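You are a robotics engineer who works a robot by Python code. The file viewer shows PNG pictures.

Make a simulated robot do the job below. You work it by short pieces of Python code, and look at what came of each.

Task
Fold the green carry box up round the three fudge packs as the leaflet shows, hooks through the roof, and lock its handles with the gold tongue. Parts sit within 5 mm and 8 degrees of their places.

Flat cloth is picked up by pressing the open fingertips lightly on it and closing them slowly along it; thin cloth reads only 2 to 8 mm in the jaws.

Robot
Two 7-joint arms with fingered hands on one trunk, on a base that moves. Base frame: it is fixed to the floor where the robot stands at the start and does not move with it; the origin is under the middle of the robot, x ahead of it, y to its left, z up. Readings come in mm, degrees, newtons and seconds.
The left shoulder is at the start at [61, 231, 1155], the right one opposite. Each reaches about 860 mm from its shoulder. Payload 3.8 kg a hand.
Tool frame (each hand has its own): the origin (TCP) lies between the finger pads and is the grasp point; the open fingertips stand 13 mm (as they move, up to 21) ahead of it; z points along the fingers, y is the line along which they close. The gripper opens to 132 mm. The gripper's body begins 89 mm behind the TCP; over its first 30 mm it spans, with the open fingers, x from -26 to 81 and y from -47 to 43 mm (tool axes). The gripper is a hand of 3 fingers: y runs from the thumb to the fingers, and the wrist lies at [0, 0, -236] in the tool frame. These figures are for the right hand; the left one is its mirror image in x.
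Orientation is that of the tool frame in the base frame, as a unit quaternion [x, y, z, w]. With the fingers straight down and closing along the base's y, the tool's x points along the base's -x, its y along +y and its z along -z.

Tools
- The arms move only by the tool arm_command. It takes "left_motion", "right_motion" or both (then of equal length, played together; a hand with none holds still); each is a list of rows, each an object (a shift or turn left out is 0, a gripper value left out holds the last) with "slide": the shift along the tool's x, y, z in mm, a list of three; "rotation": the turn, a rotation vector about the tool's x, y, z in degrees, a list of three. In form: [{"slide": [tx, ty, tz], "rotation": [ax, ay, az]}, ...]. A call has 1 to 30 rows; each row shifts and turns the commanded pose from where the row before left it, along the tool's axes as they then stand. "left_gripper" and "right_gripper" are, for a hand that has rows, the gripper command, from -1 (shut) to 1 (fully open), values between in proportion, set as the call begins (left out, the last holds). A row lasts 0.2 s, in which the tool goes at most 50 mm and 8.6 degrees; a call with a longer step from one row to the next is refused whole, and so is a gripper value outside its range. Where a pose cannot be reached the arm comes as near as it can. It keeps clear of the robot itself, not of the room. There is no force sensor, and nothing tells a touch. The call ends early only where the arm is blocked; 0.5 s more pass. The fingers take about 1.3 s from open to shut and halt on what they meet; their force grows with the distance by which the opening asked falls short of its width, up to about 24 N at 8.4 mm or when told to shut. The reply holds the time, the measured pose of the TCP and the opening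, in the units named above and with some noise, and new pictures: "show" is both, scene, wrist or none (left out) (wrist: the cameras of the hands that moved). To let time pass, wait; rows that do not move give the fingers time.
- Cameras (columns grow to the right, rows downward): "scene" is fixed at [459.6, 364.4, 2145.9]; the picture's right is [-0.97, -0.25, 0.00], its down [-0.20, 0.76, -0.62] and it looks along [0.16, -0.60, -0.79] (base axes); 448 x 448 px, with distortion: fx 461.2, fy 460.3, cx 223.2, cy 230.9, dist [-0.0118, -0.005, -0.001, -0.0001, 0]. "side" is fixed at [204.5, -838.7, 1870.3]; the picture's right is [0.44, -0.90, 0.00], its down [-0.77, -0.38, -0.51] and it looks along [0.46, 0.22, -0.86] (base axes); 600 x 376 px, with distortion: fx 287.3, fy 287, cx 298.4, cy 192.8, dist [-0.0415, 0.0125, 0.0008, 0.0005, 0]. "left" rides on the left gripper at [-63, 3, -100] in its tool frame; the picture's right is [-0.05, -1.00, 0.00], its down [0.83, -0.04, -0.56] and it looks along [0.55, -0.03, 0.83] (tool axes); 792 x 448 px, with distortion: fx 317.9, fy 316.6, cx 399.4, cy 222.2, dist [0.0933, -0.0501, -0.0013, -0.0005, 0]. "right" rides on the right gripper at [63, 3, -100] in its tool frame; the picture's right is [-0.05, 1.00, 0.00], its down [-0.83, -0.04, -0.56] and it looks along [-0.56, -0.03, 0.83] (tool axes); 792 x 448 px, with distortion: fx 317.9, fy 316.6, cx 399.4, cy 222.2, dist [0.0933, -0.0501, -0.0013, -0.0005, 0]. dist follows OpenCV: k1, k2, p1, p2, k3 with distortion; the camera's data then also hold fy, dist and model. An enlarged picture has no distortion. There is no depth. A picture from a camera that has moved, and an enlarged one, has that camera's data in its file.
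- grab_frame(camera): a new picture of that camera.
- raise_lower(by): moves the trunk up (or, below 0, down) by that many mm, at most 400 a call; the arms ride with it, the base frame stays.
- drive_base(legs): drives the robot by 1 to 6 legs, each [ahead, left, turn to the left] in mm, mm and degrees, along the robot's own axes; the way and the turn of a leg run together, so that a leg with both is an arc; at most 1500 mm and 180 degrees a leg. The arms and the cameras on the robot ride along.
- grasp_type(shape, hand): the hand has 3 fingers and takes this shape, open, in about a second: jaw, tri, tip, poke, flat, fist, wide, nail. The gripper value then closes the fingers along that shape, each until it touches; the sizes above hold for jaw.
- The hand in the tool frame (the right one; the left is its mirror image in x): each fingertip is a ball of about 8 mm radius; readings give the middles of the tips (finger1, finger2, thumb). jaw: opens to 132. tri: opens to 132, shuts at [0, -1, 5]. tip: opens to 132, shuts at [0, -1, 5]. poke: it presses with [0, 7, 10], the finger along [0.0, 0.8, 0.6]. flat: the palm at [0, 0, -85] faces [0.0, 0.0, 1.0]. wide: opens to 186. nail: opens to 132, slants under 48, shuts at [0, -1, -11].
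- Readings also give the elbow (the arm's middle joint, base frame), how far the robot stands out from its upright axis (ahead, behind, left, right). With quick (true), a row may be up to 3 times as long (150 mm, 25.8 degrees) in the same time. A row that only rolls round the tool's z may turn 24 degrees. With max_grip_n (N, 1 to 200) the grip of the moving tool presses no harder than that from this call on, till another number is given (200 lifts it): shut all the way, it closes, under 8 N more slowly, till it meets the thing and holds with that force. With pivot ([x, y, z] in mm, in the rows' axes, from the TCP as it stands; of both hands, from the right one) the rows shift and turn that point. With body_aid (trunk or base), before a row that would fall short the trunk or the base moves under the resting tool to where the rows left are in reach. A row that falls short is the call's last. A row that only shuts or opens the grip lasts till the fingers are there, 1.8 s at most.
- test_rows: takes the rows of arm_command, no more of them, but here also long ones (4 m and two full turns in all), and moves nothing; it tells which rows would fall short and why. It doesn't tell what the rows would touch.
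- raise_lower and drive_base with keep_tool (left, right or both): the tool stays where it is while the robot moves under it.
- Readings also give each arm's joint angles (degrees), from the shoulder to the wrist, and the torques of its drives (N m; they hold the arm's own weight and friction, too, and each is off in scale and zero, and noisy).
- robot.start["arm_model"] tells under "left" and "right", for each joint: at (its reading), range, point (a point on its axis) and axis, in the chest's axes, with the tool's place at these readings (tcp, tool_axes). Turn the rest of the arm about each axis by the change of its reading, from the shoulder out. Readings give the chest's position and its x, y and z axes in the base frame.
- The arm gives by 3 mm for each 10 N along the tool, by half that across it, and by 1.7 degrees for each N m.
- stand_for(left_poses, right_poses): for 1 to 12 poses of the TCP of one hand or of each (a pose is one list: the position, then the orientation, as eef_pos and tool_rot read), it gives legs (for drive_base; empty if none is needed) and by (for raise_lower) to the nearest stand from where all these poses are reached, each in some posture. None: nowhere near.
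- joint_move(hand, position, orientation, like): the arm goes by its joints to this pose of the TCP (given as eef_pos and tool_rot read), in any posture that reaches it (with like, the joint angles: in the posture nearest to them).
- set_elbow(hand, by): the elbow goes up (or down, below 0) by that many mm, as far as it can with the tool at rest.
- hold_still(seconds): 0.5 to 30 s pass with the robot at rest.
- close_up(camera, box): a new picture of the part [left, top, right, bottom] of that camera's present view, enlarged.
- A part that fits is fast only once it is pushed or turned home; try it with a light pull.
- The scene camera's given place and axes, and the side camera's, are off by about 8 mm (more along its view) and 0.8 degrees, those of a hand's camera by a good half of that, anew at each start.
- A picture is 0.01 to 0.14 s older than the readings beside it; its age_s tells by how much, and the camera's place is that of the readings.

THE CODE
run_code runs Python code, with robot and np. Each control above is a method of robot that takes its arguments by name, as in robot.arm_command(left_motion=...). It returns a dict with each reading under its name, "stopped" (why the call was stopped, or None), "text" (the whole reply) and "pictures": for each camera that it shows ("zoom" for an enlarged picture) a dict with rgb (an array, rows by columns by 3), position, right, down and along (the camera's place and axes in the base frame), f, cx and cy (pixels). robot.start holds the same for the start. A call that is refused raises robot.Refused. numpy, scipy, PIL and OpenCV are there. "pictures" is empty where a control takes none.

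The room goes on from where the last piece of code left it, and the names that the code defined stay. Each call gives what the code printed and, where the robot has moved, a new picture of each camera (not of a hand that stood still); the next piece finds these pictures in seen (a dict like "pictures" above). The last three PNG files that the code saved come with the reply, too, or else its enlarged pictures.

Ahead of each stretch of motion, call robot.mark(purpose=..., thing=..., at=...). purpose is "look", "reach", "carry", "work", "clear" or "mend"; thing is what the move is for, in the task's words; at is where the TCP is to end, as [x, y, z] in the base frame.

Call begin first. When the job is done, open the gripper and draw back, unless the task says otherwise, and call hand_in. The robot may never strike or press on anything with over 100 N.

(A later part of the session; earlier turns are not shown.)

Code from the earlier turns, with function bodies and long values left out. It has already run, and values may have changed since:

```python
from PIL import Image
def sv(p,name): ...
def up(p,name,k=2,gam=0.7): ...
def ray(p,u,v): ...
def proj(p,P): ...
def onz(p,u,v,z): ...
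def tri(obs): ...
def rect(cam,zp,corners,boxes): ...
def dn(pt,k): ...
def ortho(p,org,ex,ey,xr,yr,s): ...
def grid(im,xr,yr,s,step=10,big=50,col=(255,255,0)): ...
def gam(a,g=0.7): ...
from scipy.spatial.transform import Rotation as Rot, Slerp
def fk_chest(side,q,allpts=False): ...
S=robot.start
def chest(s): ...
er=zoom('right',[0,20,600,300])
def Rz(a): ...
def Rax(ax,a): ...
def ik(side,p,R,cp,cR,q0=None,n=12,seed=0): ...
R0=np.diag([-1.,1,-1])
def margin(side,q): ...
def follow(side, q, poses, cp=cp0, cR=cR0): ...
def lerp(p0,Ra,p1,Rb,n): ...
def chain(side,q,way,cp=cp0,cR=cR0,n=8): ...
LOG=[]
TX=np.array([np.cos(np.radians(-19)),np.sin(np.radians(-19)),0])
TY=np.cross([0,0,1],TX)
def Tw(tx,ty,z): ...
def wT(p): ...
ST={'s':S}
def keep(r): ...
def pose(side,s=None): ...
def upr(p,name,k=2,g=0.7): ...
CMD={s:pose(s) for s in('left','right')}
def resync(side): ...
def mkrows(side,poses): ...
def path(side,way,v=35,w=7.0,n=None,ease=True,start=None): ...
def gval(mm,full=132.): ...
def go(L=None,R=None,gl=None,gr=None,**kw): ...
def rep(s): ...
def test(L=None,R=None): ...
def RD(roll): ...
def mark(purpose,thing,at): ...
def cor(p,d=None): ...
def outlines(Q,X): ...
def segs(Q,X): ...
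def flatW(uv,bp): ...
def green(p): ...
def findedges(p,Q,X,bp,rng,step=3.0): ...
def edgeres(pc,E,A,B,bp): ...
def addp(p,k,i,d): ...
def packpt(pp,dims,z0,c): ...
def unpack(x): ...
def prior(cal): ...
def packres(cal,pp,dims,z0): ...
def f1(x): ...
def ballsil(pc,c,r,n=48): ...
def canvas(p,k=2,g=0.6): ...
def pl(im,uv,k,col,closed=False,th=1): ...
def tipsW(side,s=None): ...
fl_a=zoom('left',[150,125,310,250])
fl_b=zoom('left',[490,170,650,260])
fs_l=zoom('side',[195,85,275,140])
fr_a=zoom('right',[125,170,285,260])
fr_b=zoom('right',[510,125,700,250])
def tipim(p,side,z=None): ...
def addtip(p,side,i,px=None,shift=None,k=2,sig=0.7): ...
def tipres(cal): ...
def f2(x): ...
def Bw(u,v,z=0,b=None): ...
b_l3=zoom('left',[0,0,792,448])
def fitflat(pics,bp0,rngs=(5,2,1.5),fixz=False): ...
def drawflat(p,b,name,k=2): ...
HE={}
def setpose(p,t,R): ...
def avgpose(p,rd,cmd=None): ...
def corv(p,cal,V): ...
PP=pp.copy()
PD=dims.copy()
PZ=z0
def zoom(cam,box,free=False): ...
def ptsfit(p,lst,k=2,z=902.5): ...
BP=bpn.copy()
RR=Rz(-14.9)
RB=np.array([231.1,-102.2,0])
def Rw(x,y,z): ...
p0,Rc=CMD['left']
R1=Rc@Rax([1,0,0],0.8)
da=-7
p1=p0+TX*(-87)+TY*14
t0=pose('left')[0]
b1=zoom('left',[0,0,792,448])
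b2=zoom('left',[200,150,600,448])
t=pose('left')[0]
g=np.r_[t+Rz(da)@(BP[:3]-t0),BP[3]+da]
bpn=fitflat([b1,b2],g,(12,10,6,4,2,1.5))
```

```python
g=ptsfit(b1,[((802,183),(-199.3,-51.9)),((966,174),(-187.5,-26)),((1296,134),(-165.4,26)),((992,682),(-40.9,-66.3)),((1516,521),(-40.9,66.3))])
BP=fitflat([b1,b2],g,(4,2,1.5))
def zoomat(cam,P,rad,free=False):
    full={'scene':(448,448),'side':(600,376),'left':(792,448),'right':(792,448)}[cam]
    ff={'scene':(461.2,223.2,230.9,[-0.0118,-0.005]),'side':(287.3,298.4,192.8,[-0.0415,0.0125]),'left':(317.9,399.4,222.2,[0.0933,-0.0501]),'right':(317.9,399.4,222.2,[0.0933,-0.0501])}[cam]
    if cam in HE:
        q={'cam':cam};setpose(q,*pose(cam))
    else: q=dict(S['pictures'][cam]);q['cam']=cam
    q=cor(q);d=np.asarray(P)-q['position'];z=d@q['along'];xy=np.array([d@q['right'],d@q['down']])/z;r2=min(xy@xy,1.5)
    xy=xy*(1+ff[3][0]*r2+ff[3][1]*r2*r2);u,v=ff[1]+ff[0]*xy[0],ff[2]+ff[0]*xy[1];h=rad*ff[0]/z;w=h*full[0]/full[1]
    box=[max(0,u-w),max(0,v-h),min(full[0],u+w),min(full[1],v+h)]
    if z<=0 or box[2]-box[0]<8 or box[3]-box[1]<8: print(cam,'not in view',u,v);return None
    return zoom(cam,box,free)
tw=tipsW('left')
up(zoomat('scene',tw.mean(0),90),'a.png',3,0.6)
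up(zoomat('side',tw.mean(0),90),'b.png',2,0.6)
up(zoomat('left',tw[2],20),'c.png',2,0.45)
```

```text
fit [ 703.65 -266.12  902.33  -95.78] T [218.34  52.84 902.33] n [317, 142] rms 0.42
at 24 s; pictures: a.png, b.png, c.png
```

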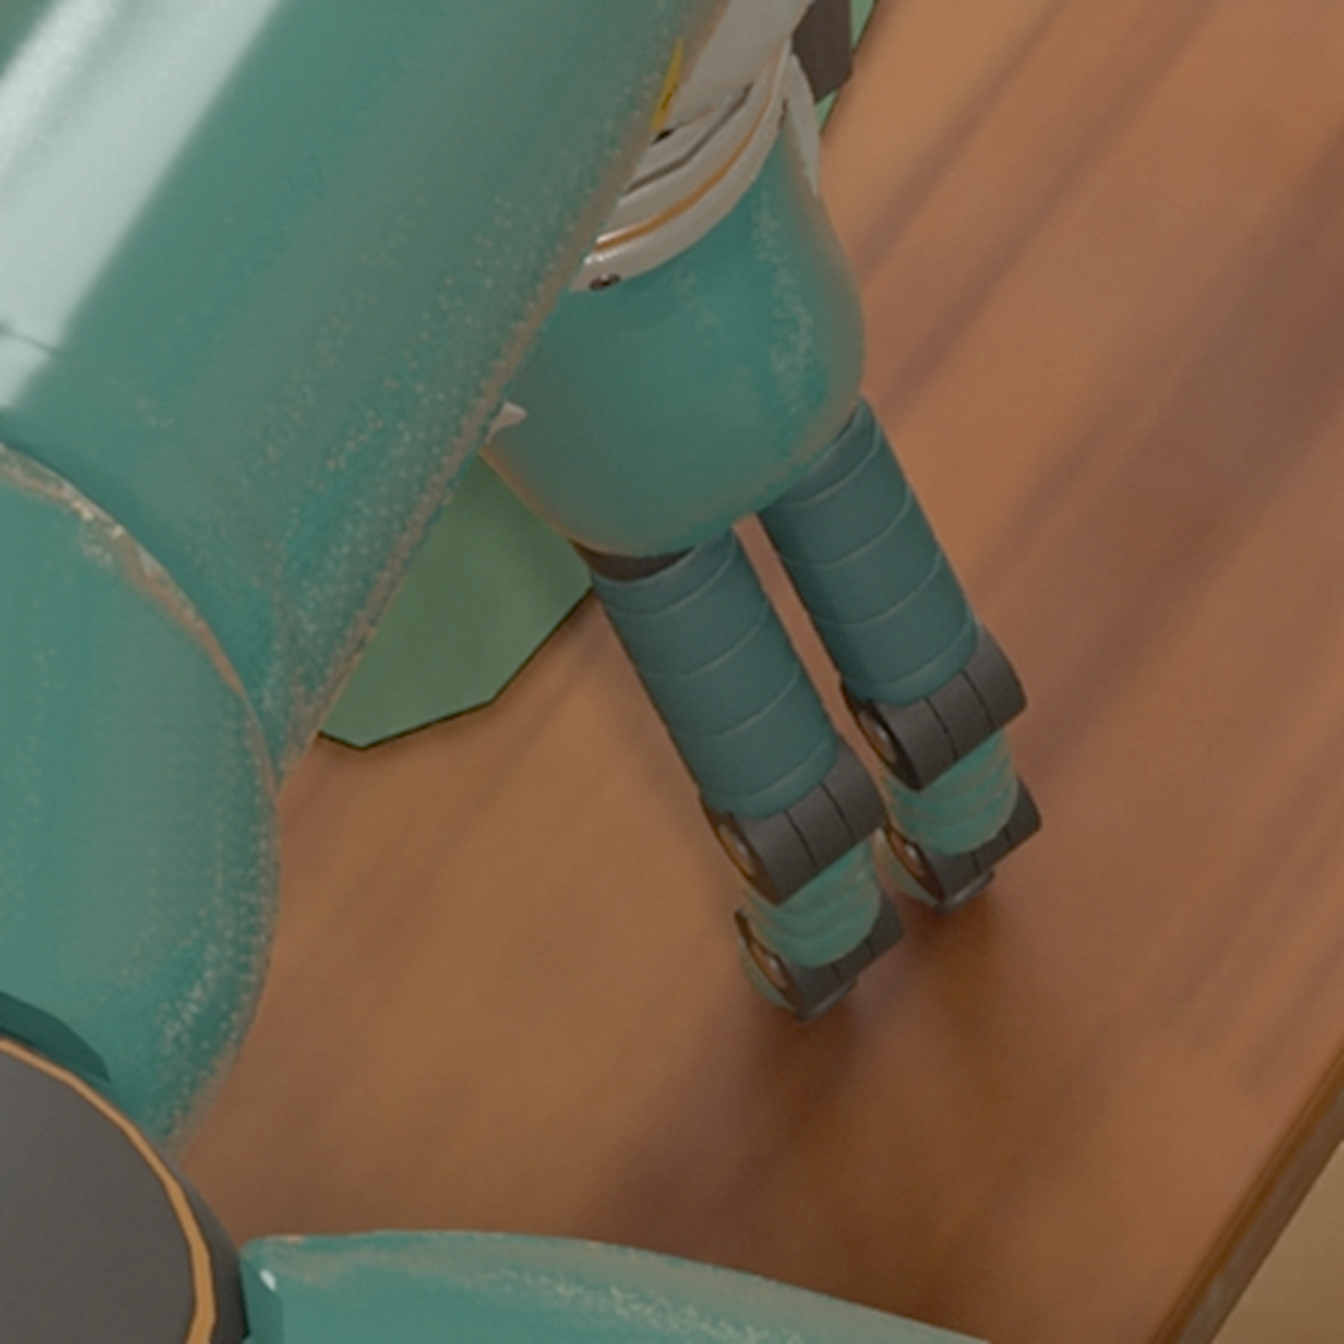

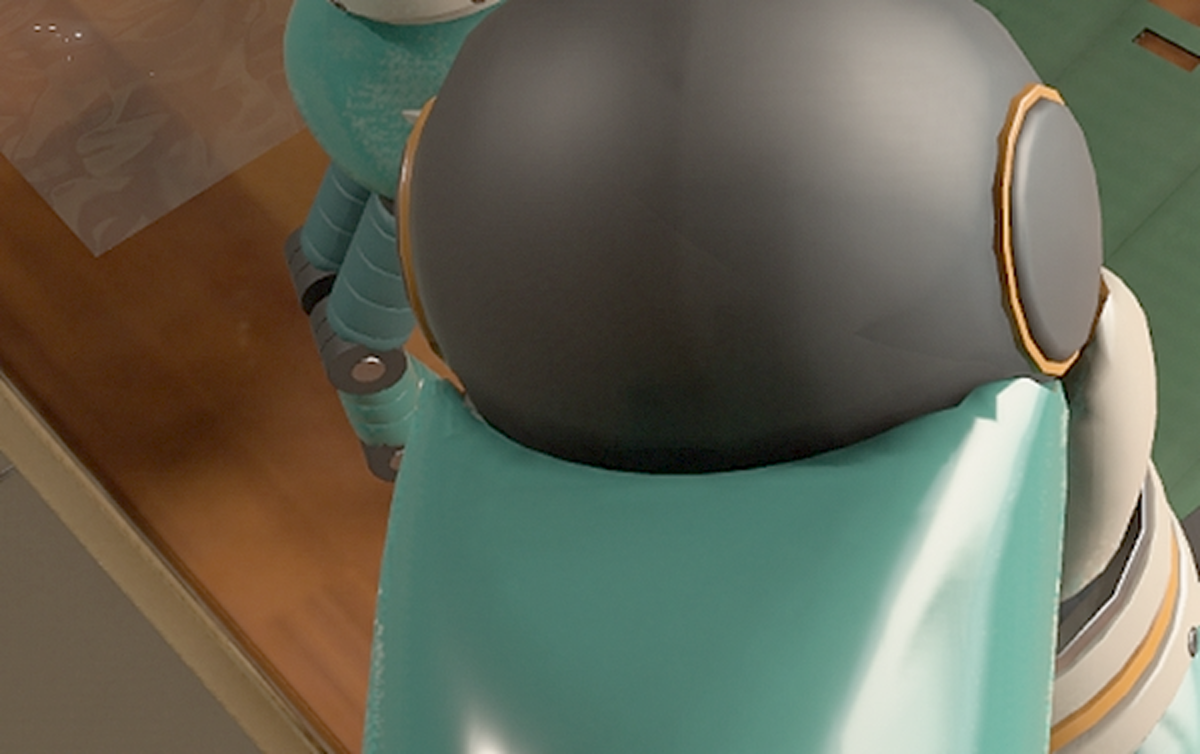

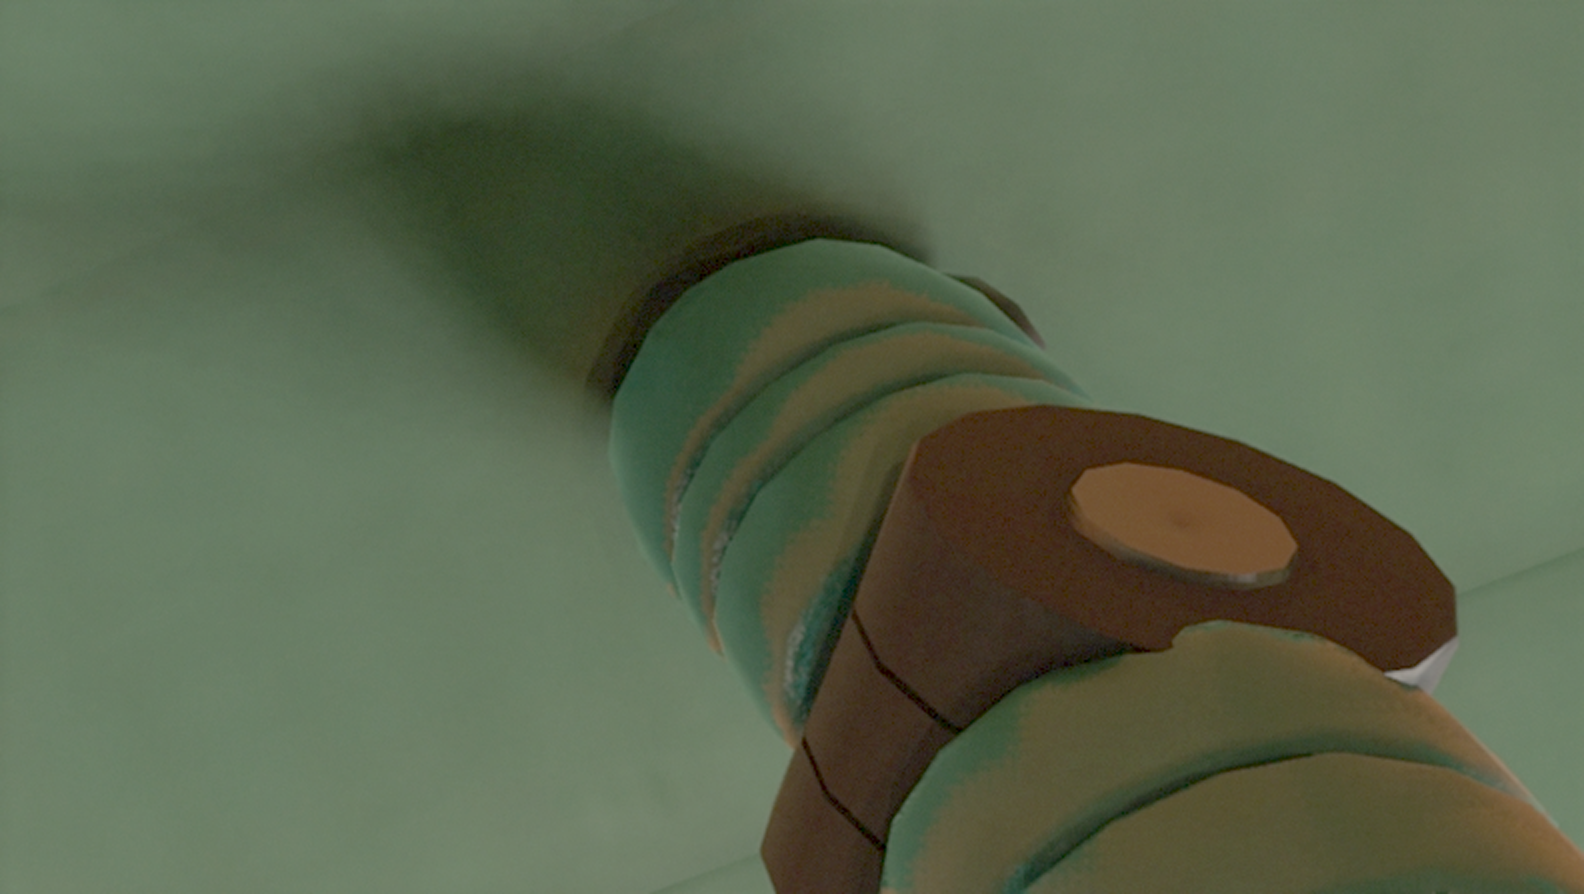

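```python
def toolray(p,px,k=2):
    o,d=ray(cor(p),*dn(px,k));t,R=p['tool'];return R.T@(o-t),R.T@d
def onx(p,px,x0,k=2):
    o,d=toolray(p,px,k);return o+d*(x0-o[0])/d[0]
for x0 in(-9,-11):
    print('thumb dip',onx(fl_b,(1022,473),x0),'f1 dip',onx(fl_a,(304,312),x0-12),'pip f1',onx(b_l3,(212,466),x0-13),'pip th',onx(b_l3,(1303,575),x0-1),'nail',onx(fl_b,(812,203),-5),onx(fl_b,(888,283),-5))
    print('open132: thumb dip',onx(fr_a,(397,480),-x0),'f1 dip',onx(fr_b,(1012,267),-x0+12),'f1 pip',onx(fr_b,(1278,718),-x0+13),'nail',onx(fr_a,(514,243),5),onx(fr_a,(425,335),5))
print(fs_l['f'])
for nm,px,yy in(('f1 dip',(627,573),0),('f1 pip',(597,490),0)):
    o,d=ray(cor(fs_l),*dn(px,2));t,R=pose('left',LOG[1]);o=R.T@(o-t);d=R.T@d;print(nm,o,d)
print('f1 dip',tri([(cor(fs_l),*dn((627,573),2)),(cor(fl_a),*dn((304,312),2))]))
X_=tri([(cor(fs_l),*dn((627,573),2)),(cor(fl_a),*dn((304,312),2))])[0];t,R=pose('left',LOG[1]);print(R.T@(X_-t))
```

```text
thumb dip [ -9.   -63.32 -15.79] f1 dip [-21.    63.76 -18.34] pip f1 [-22.    59.19 -51.77] pip th [-10.   -63.29 -50.1 ] nail [ -5.   -69.55  10.52] [ -5.   -69.64   4.1 ]
open132: thumb dip [  9.   -72.29 -16.66] f1 dip [ 21.    68.02 -19.37] f1 pip [ 22.    56.12 -51.23] nail [  5.   -84.27   7.86] [  5.   -83.53   0.59]
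thumb dip [-11.   -60.92 -19.03] f1 dip [-23.    60.65 -22.41] pip f1 [-24.    56.23 -54.26] pip th [-12.   -60.85 -52.08] nail [ -5.   -69.55  10.52] [ -5.   -69.64   4.1 ]
open132: thumb dip [ 11.   -69.32 -20.  ] f1 dip [ 23.    64.87 -23.58] f1 pip [ 24.    53.5  -53.92] nail [  5.   -84.27   7.86] [  5.   -83.53   0.59]
1921.8
f1 dip [-435.79  805.35 -864.  ] [ 0.35 -0.62  0.71]
f1 pip [-435.79  805.35 -864.  ] [ 0.35 -0.63  0.69]
f1 dip (array([ 828.4 , -252.09, 1028.38]), [0.3690859773287565, 0.3690859773286324])
[-20.46  64.03 -18.28]
at 24 s; pictures: none, as the robot has not moved
```

```python
p0,Rc=CMD['left']
R1=Rz(BP[3])@Rz(180)@R0@Rax([1,0,0],-0.5)
c0=Bw(-8,0)*[1,1,0]
mark('mend','green carry box',c0+[0,0,913])
way=[(p0+[0,0,12]+(c0-p0*[1,1,0])*0.08,Rc),(p0*[1,1,0]*0.5+c0*0.5+[0,0,938],Slerp([0,1],Rot.from_matrix([Rc,R1]))(0.5).as_matrix()),(c0+[0,0,926],R1),(c0+[0,0,912.6],R1)]
r=go(L=path('left',way,v=18,w=5),gl=1.0)
t0=pose('left')[0]
da=-105.3-BP[3];p1=Tw(122,62+8,912.4)
mark('carry','green carry box',p1)
r=go(L=path('left',[(p1,Rz(da)@R1)],v=11))
b1=zoom('left',[0,0,792,448]);b2=zoom('scene',[120,230,290,400])
t=pose('left')[0];g=np.r_[t+Rz(da)@(BP[:3]-t0),BP[3]+da];g[2]=902.5
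bpn=fitflat([b1,b2],g,(10,6,4,2,1.5));drawflat(b1,bpn,'a.png');drawflat(b2,bpn,'b.png')
```

```text
left t 27.2 T [217.   61.1 914.1] err [0.5 0.5 1.5] roterr [-0.1 -0.2 -0.1] w 130.7 tips [[-12.5, 74.1, 5.0], [12.6, 74.1, 5.0], [0.1, -75.6, 3.7]]
   q [135.1, 28.9, -114.5, 82.2, -54.0, 61.9, 73.5] tau [13.15, 7.46, 2.88, -3.1, 0.03, 0.29, -0.03] chest [253.5, -106.9, 1129.3]
left t 29.9 T [123.2  71.7 915.1] err [1.2 1.7 2.7] roterr [-0.1 -0.5  0. ] w 130.9 tips [[-12.0, 73.1, 5.7], [12.6, 74.1, 5.0], [-0.1, -74.6, 5.2]]
   q [141.6, 34.5, -115.0, 106.4, -60.1, 53.5, 81.3] tau [11.15, 6.01, 3.12, -1.35, 0.26, -0.15, -0.09] chest [253.8, -106.9, 1129.2]
fit [ 619.33 -227.73  903.28 -104.86] T [126.12  61.69 903.28] n [351, 217] rms 0.34
at 30 s; pictures: scene, left, side, a.png, b.png
```

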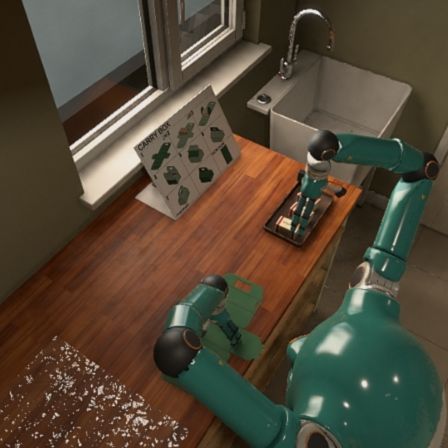

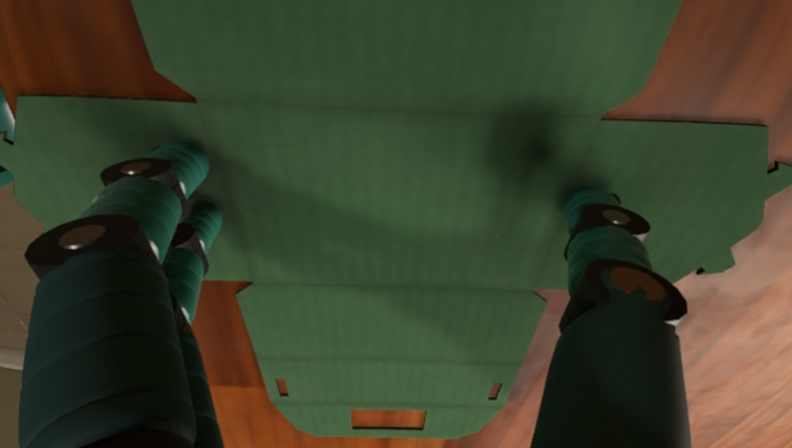

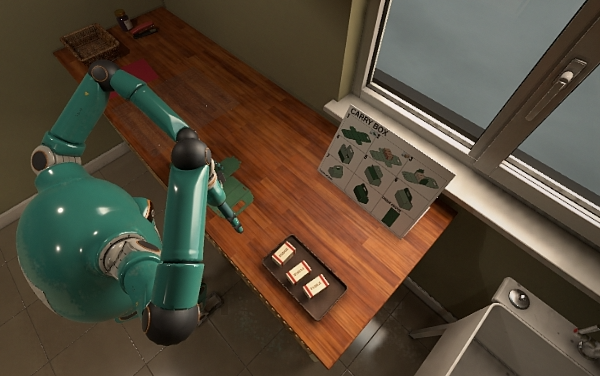

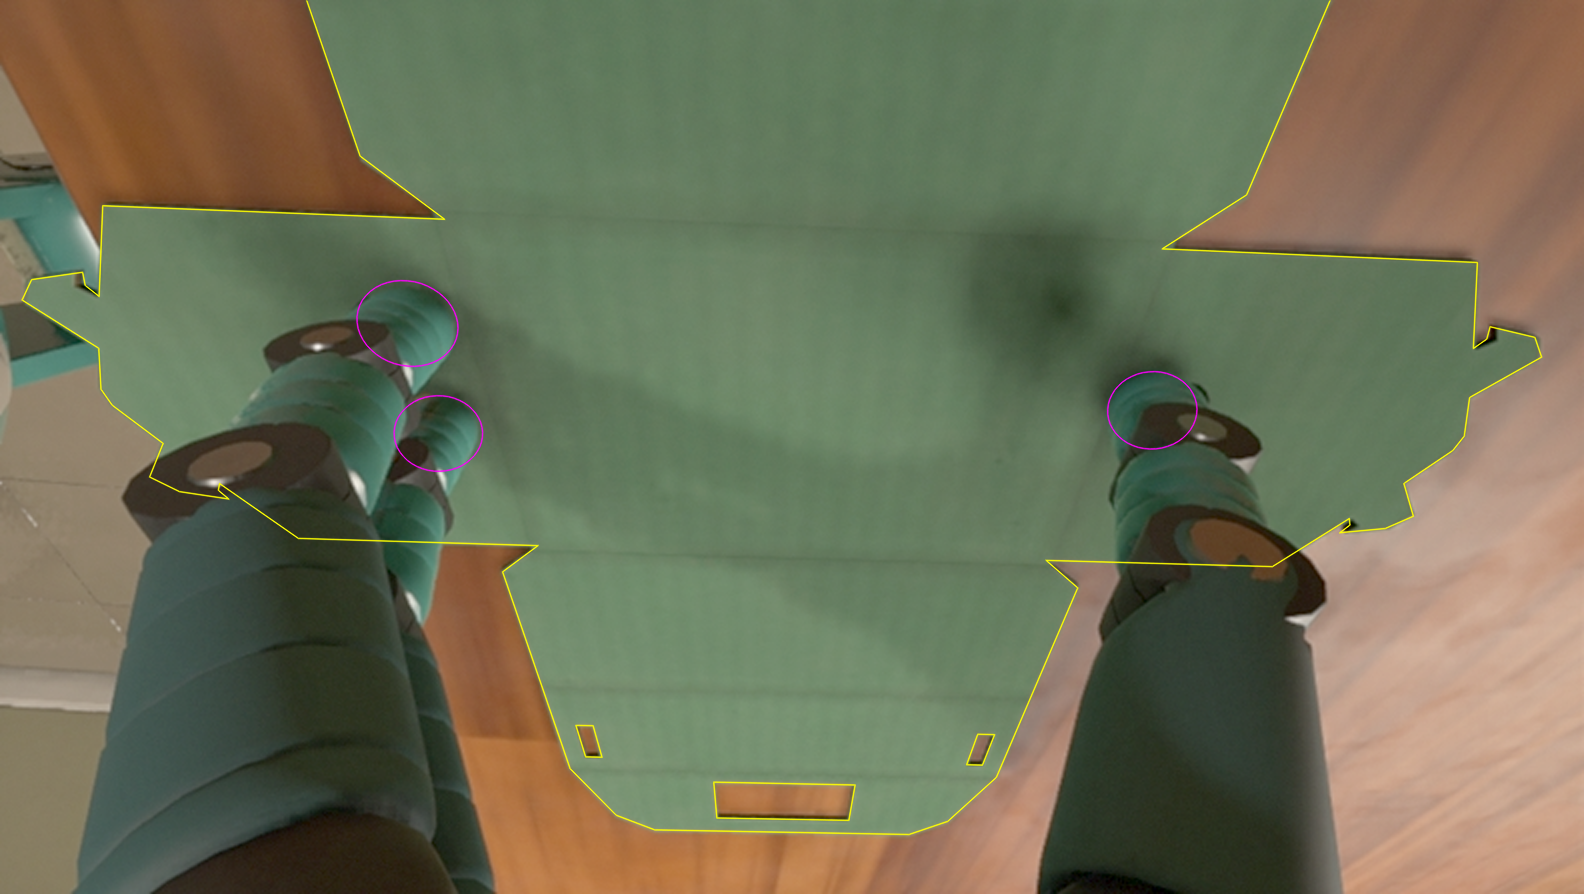

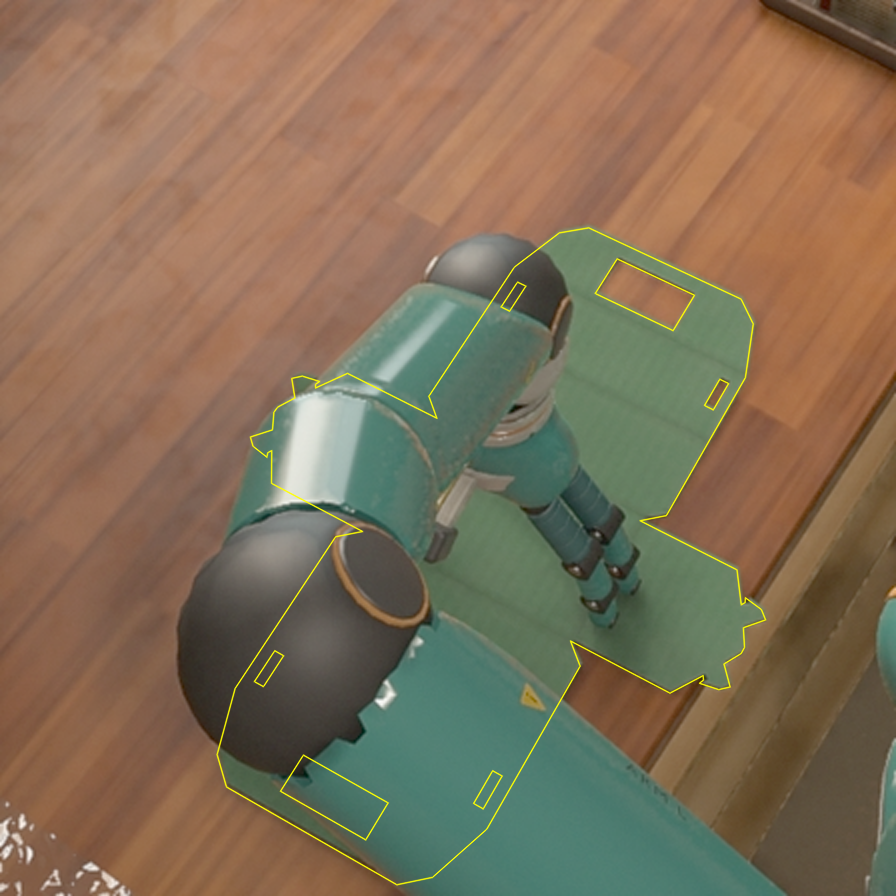

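```python
BP=fitflat([b1],bpn,(2,1.5))
EU=Rz(BP[3])[:,0];EV=Rz(BP[3])[:,1]
h1=zoomat('left',Bw(-10,140),30);h2=zoomat('left',Bw(-20,-140),25);h3=zoomat('left',Bw(110,0),70)
im=ortho(cor(h1),BP[:3],EU,EV,(-45,45),(115,160),18);Image.fromarray(grid(gam(im),(-45,45),(115,160),18,5,10)).save('a.png')
im=ortho(cor(b1),BP[:3],EU,EV,(-80,210),(-90,90),6);Image.fromarray(grid(gam(im),(-80,210),(-90,90),6,10,50)).save('b.png')
up(h2,'c.png',2,0.6)
```

```text
fit [ 619.36 -227.66  903.26 -104.88] T [126.13  61.77 903.26] n [349] rms 0.24
at 30 s; pictures: a.png, b.png, c.png
```

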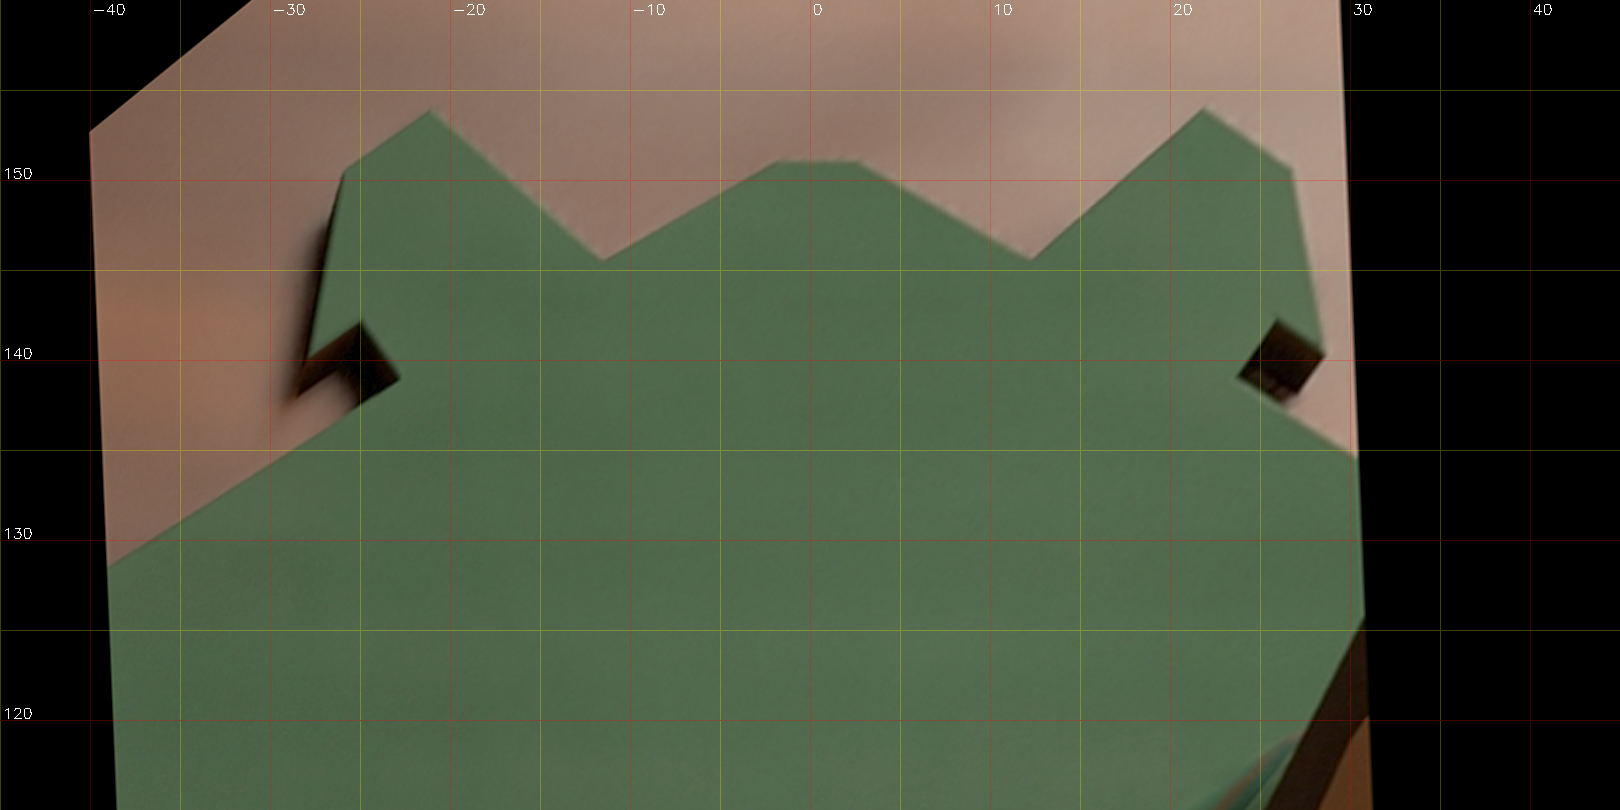

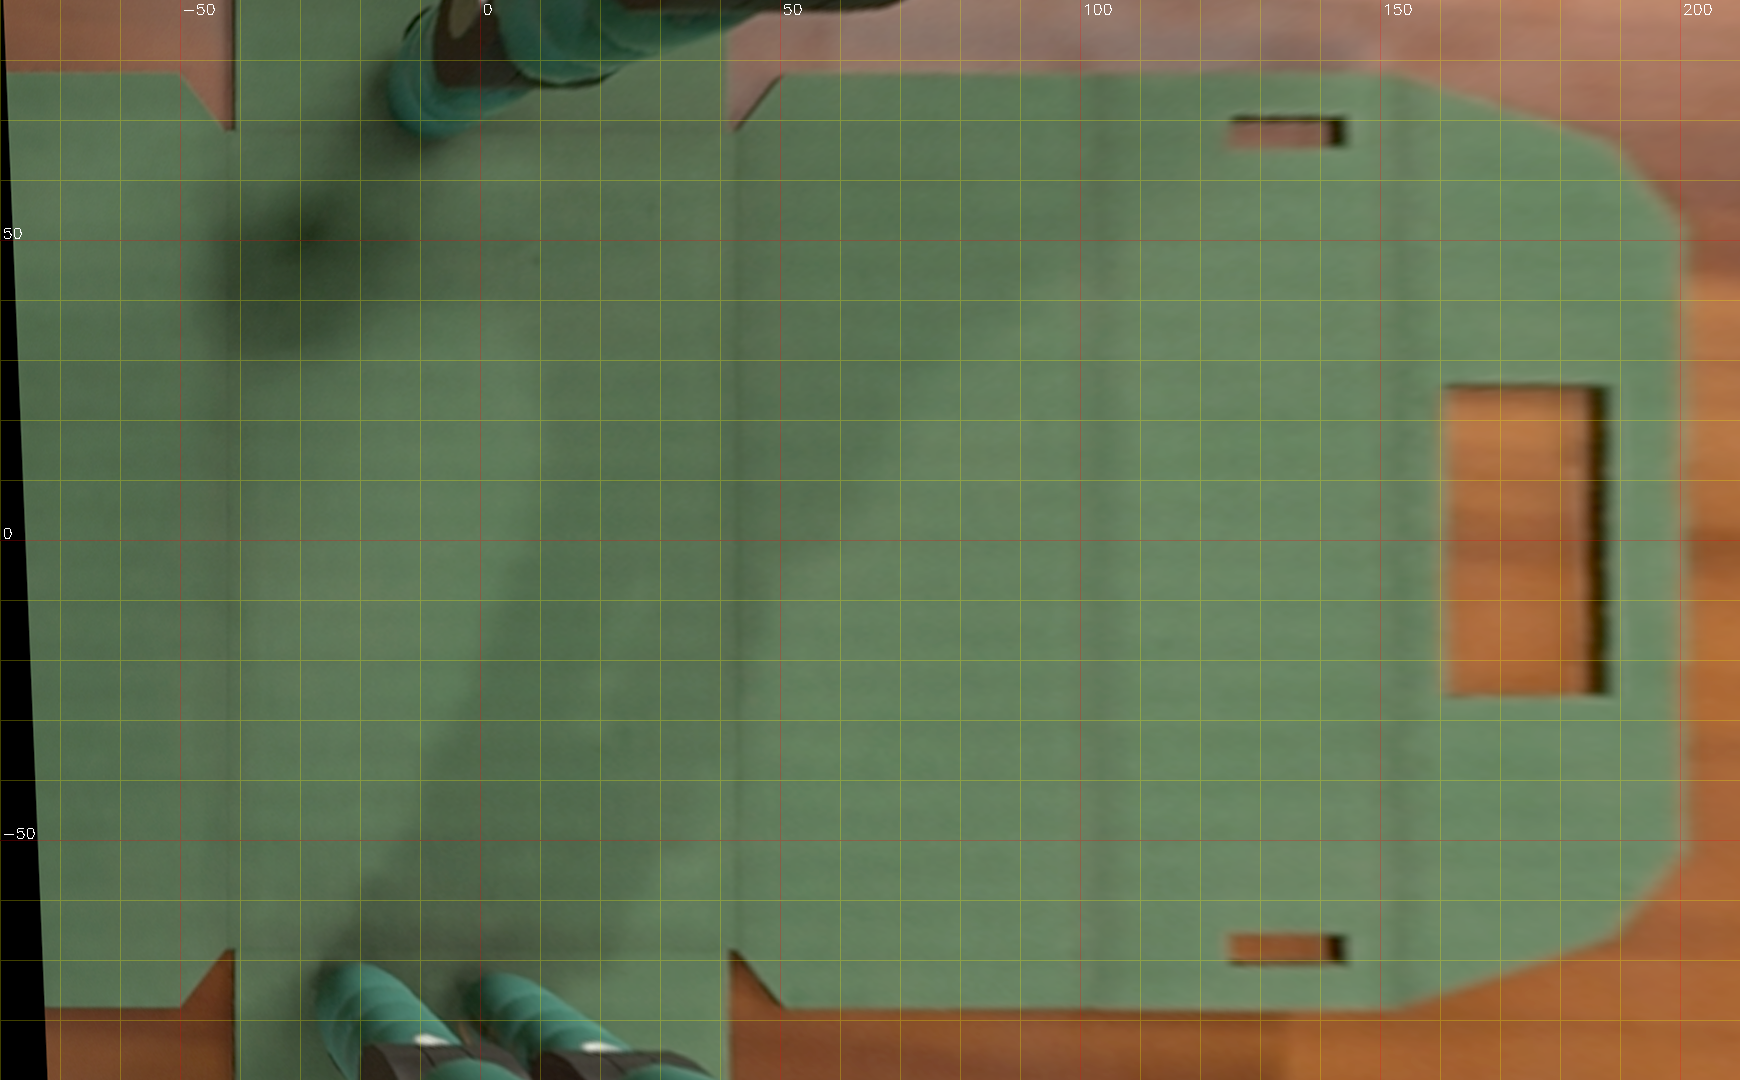

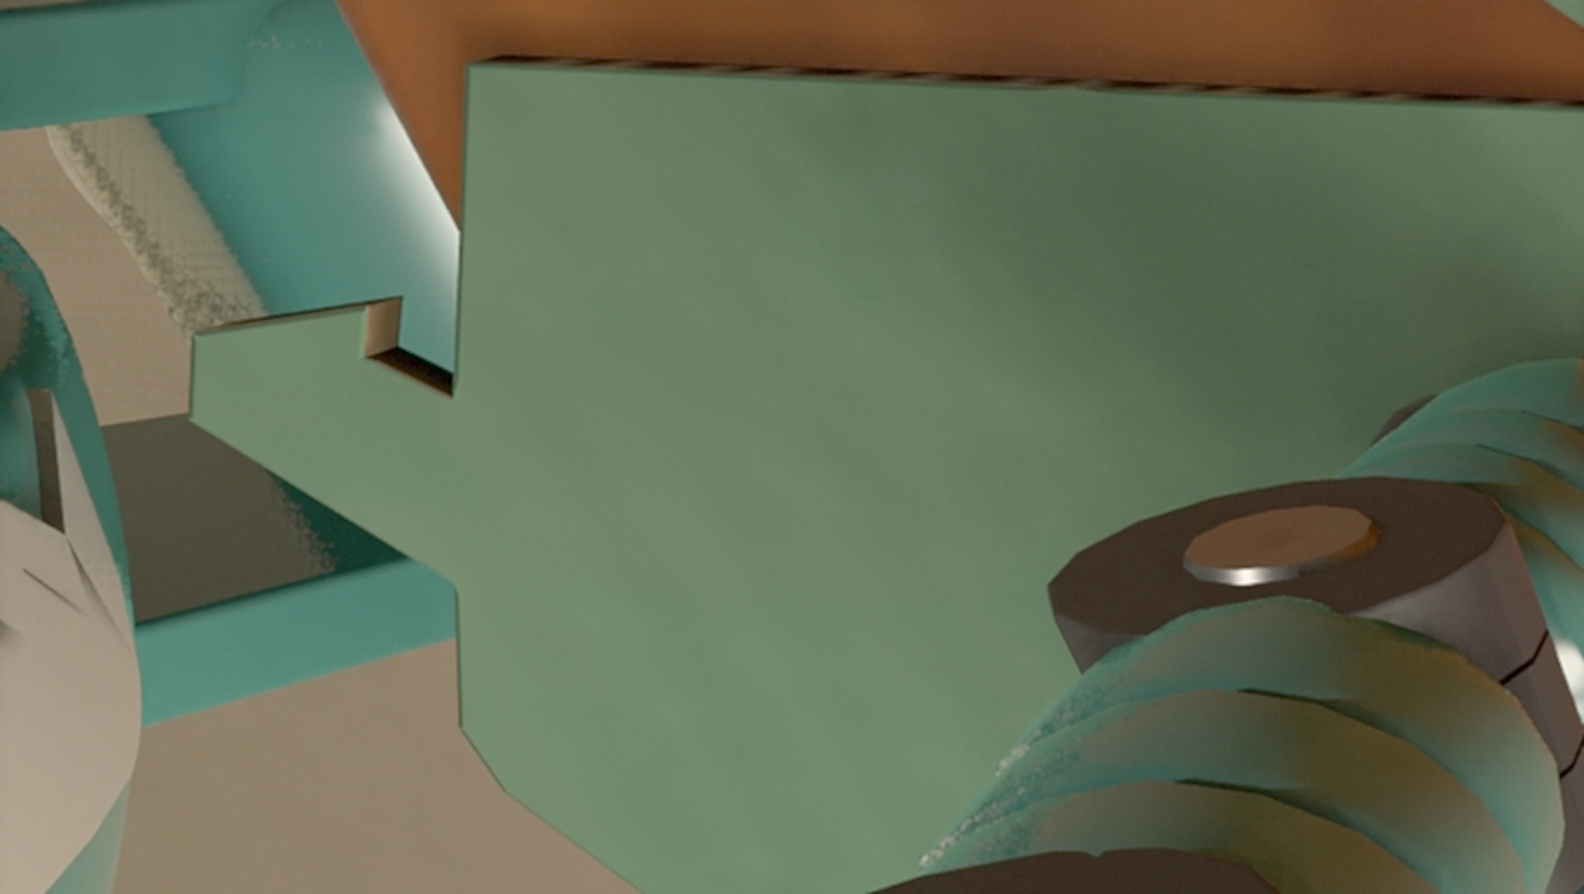

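```python
ZC=902.7  # top of the card
BP[2]=ZC
p0,Rc=CMD['left']
RBX=Rz(BP[3])
pk=Bw(-215,0,125)
mark('clear','green carry box',pk)
r=go(L=path('left',[(p0+[0,0,25],Rc),(pk,RBX@Rz(180)@R0)],v=35))
def Rpack(i): return Rz(PP[i,2])@Rz(90)@R0
def quat(R): return [float(x) for x in Rot.from_matrix(R).as_quat()]
cp,cR=chest(ST['s'])
tgt=np.r_[PP[0,:2],1040]
qq=follow('right',[125,70,-105,110,-80,70,60],[(tgt,Rpack(0))]*6,cp,cR)[-1];print(qq)
q=chain('right',qq[0],[('p0',np.r_[PP[0,:2],938],Rpack(0)),('box',Bw(0,0,100),RBX@Rz(270)@R0),('box',Bw(0,0,36),RBX@Rz(270)@R0),('p2',np.r_[PP[2,:2],1000],Rpack(2)),('p2',np.r_[PP[2,:2],938],Rpack(2))],cp,cR)
```

```text
left t 32.3 T [ 111.   277.5 1028.8] err [0.4 1.2 1.1] roterr [ 0.  -0.2 -0.2] w 132.2 tips [[-12.2, 74.2, 6.2], [12.6, 74.1, 5.0], [0.4, -75.7, 3.8]]
   q [150.5, 75.8, -116.6, 119.6, -59.8, 74.2, 60.3] tau [10.2, -0.88, 4.14, -2.72, -0.04, 0.05, -0.02] chest [254.1, -107.2, 1127.9]
(array([124.95, 114.33, -92.71, 109.5 , -72.04,  97.21,  23.02]), np.float64(0.0007850512215186506))
right p0 [112. 114. -98. 115. -77.  79.  23.] err 0.0 marg 29.0 elbow [ 180. -653. 1225.]
right box [127.  48. -83. 109. -70.  84.  -4.] err 0.0 marg 31.0 elbow [ 496. -499. 1262.]
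right box [122.  46. -89. 111. -76.  77.  -2.] err 0.0 marg 33.0 elbow [ 507. -498. 1237.]
right p2 [113. 118. -96.  87. -75.  91.   8.] err 0.0 marg 24.0 elbow [ 160. -648. 1225.]
right p2 [105. 117. -99.  90. -73.  78.   7.] err 0.0 marg 30.0 elbow [ 164. -649. 1225.]
at 32 s; pictures: scene, left, side
```

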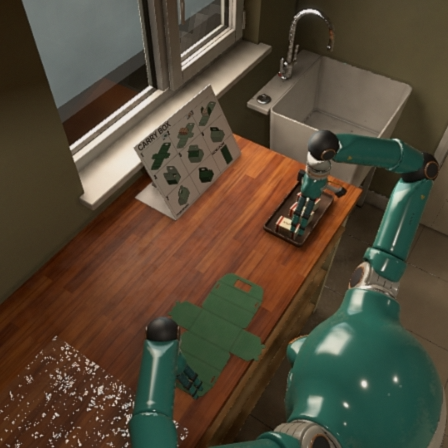

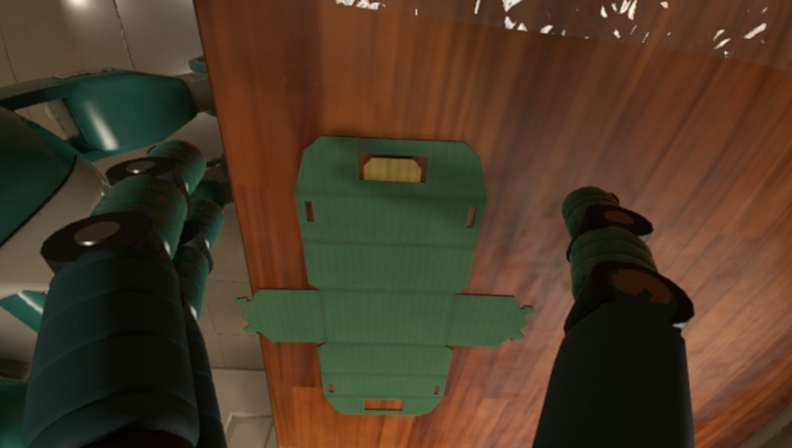

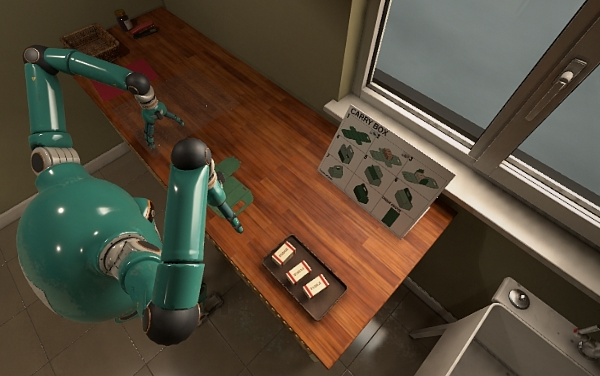

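```python
qa=np.array(ST['s']['right_joint angles']);qb=np.array([118,114,-93,112,-74,92,23.])
for t in np.linspace(0,1,7):
    p,R,P,A=fk_chest('right',qa+(qb-qa)*t,True);print((cp+cR@p).round(0),(cR@R)[:,2].round(2),(cp+cR@P[3]).round(0))
tgt=np.r_[PP[0,:2],1030]
mark('reach','fudge pack',np.r_[PP[0,:2],938])
r=keep(robot.joint_move(hand='right',position=[float(x) for x in tgt],orientation=quat(Rpack(0)),like=[float(x) for x in qb]))
CMD['right']=(tgt,Rpack(0));rep('right');print(r['stopped'])
```

```text
[ 427. -495. 1193.] [ 0. -0. -1.] [ 170. -601. 1318.]
[ 437. -535. 1171.] [ 0.03  0.02 -1.  ] [ 159. -611. 1300.]
[ 445. -571. 1143.] [ 0.05  0.03 -1.  ] [ 154. -622. 1282.]
[ 452. -600. 1109.] [ 0.05  0.04 -1.  ] [ 154. -631. 1264.]
[ 460. -621. 1072.] [ 0.03  0.04 -1.  ] [ 160. -640. 1249.]
[ 466. -635. 1035.] [-0.    0.02 -1.  ] [ 169. -647. 1237.]
[ 470. -647.  999.] [-0.04 -0.01 -1.  ] [ 181. -652. 1229.]
right t 35.9 T [ 126.6 -381.5 1029.5] err [ 0.9  0.4 -0.5] roterr [ 0.   0.  -0.1] w 132.0 tips [[11.4, 74.3, 5.0], [-11.9, 73.1, 4.6], [0.9, -74.8, 3.3]]
   q [108.8, 114.6, -79.0, 110.1, -70.9, 94.3, 22.6] tau [5.56, 1.71, 6.06, -1.38, -0.11, -0.1, 0.04] chest [254.4, -107.1, 1127.9]
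None
at 36 s; pictures: scene, right, side
```

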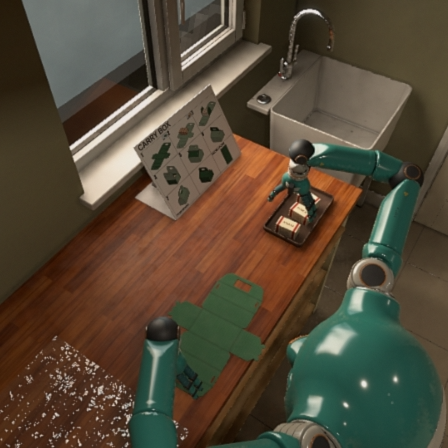

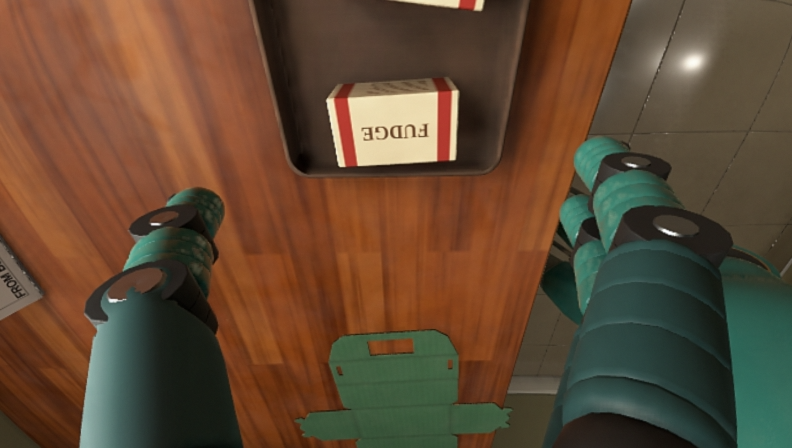

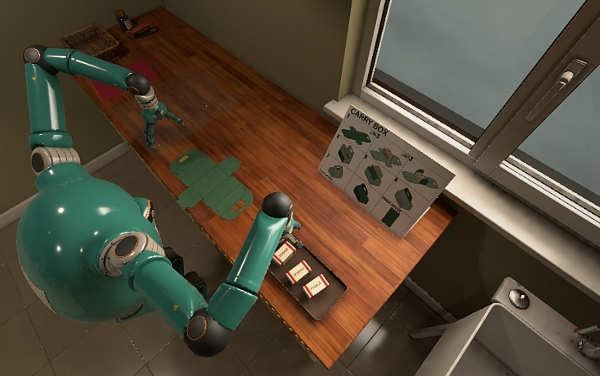

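```python
def packedges(pp,z0,dims=None):
    dims=PD if dims is None else dims
    P={c:packpt(pp,dims,z0,c) for c in 'abcdABCD'}
    return [np.array([P[c] for c in s]) for s in('abcda','ABCDA','aA','bB','cC','dD')]
t3=zoomat('right',np.r_[PP[0,:2],930],45,True)
im=canvas(t3,2,0.8)
for e in packedges(PP[0],PZ): pl(im,proj(cor(t3),e),2,(0,0,255))
Image.fromarray(im).save('a.png')
b3=zoom('right',[280,320,530,448],True);fitflat([b3],BP,fixz=True)
b4=zoom('left',[220,120,550,430],True);fitflat([b4],BP,fixz=True)
b5=zoom('scene',[160,265,280,400]);fitflat([b5],BP,fixz=True)
b6=zoom('side',[160,140,265,225]);fitflat([b6],BP,fixz=True)
```

```text
fit [ 619.68 -229.31  902.7  -105.04] T [126.97  60.31 902.7 ] n [398] rms 0.61
fit [ 618.41 -228.94  902.7  -105.  ] T [125.64  60.25 902.7 ] n [587] rms 0.23
fit [ 618.85 -229.02  902.7  -105.05] T [126.09  60.32 902.7 ] n [460] rms 0.19
fit [ 618.96 -228.68  902.7  -105.11] T [126.08  60.67 902.7 ] n [592] rms 0.21
at 36 s; pictures: a.png
```

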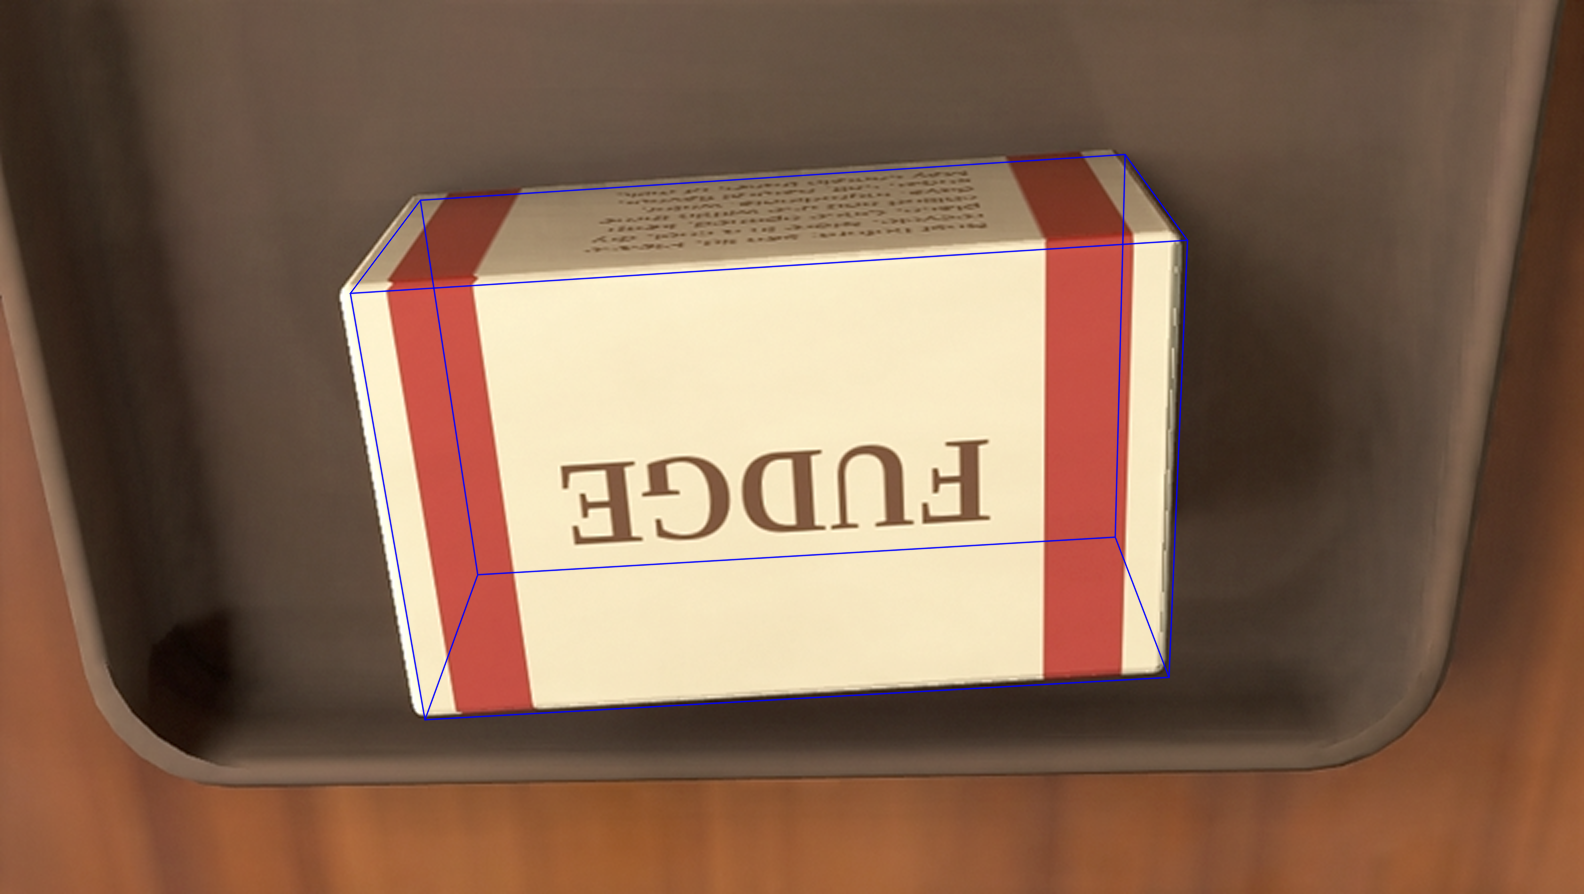

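```python
BP=np.array([618.9,-229.0,ZC,-105.05]);RBX=Rz(BP[3]);EU,EV=RBX[:,0],RBX[:,1]
ZG=937.5
mark('reach','fudge pack',np.r_[PP[0,:2],ZG])
r=go(R=path('right',[(np.r_[PP[0,:2],ZG],Rpack(0))],v=20),gr=gval(92))
r=go(R=[CMD['right']],gr=gval(55),max_grip_n=10)
```

```text
right t 37.6 T [ 125.8 -382.6  937.9] err [ 0.1 -0.7  0.4] roterr [ 0.  -0.2 -0.2] w 89.7 tips [[12.4, 52.8, 5.0], [-12.0, 55.0, 6.4], [0.2, -54.6, 4.2]]
   q [98.9, 114.1, -85.5, 114.7, -76.1, 77.9, 23.3] tau [5.9, 3.75, 5.88, -1.11, -0.14, -0.07, 0.05] chest [254.2, -107.1, 1127.9]
right t 38.9 T [ 125.9 -382.8  937.8] err [ 0.2 -0.9  0.3] roterr [ 0.  -0.2 -0.2] w 69.2 tips [[12.8, 40.7, 4.6], [-12.1, 40.8, 4.8], [-0.3, -44.8, 4.5]]
   q [98.9, 114.2, -85.5, 114.7, -76.2, 77.8, 23.3] tau [5.98, 3.21, 5.93, -1.47, -0.05, -0.04, 0.0] chest [254.2, -107.2, 1127.9]
at 39 s; pictures: scene, right, side
```

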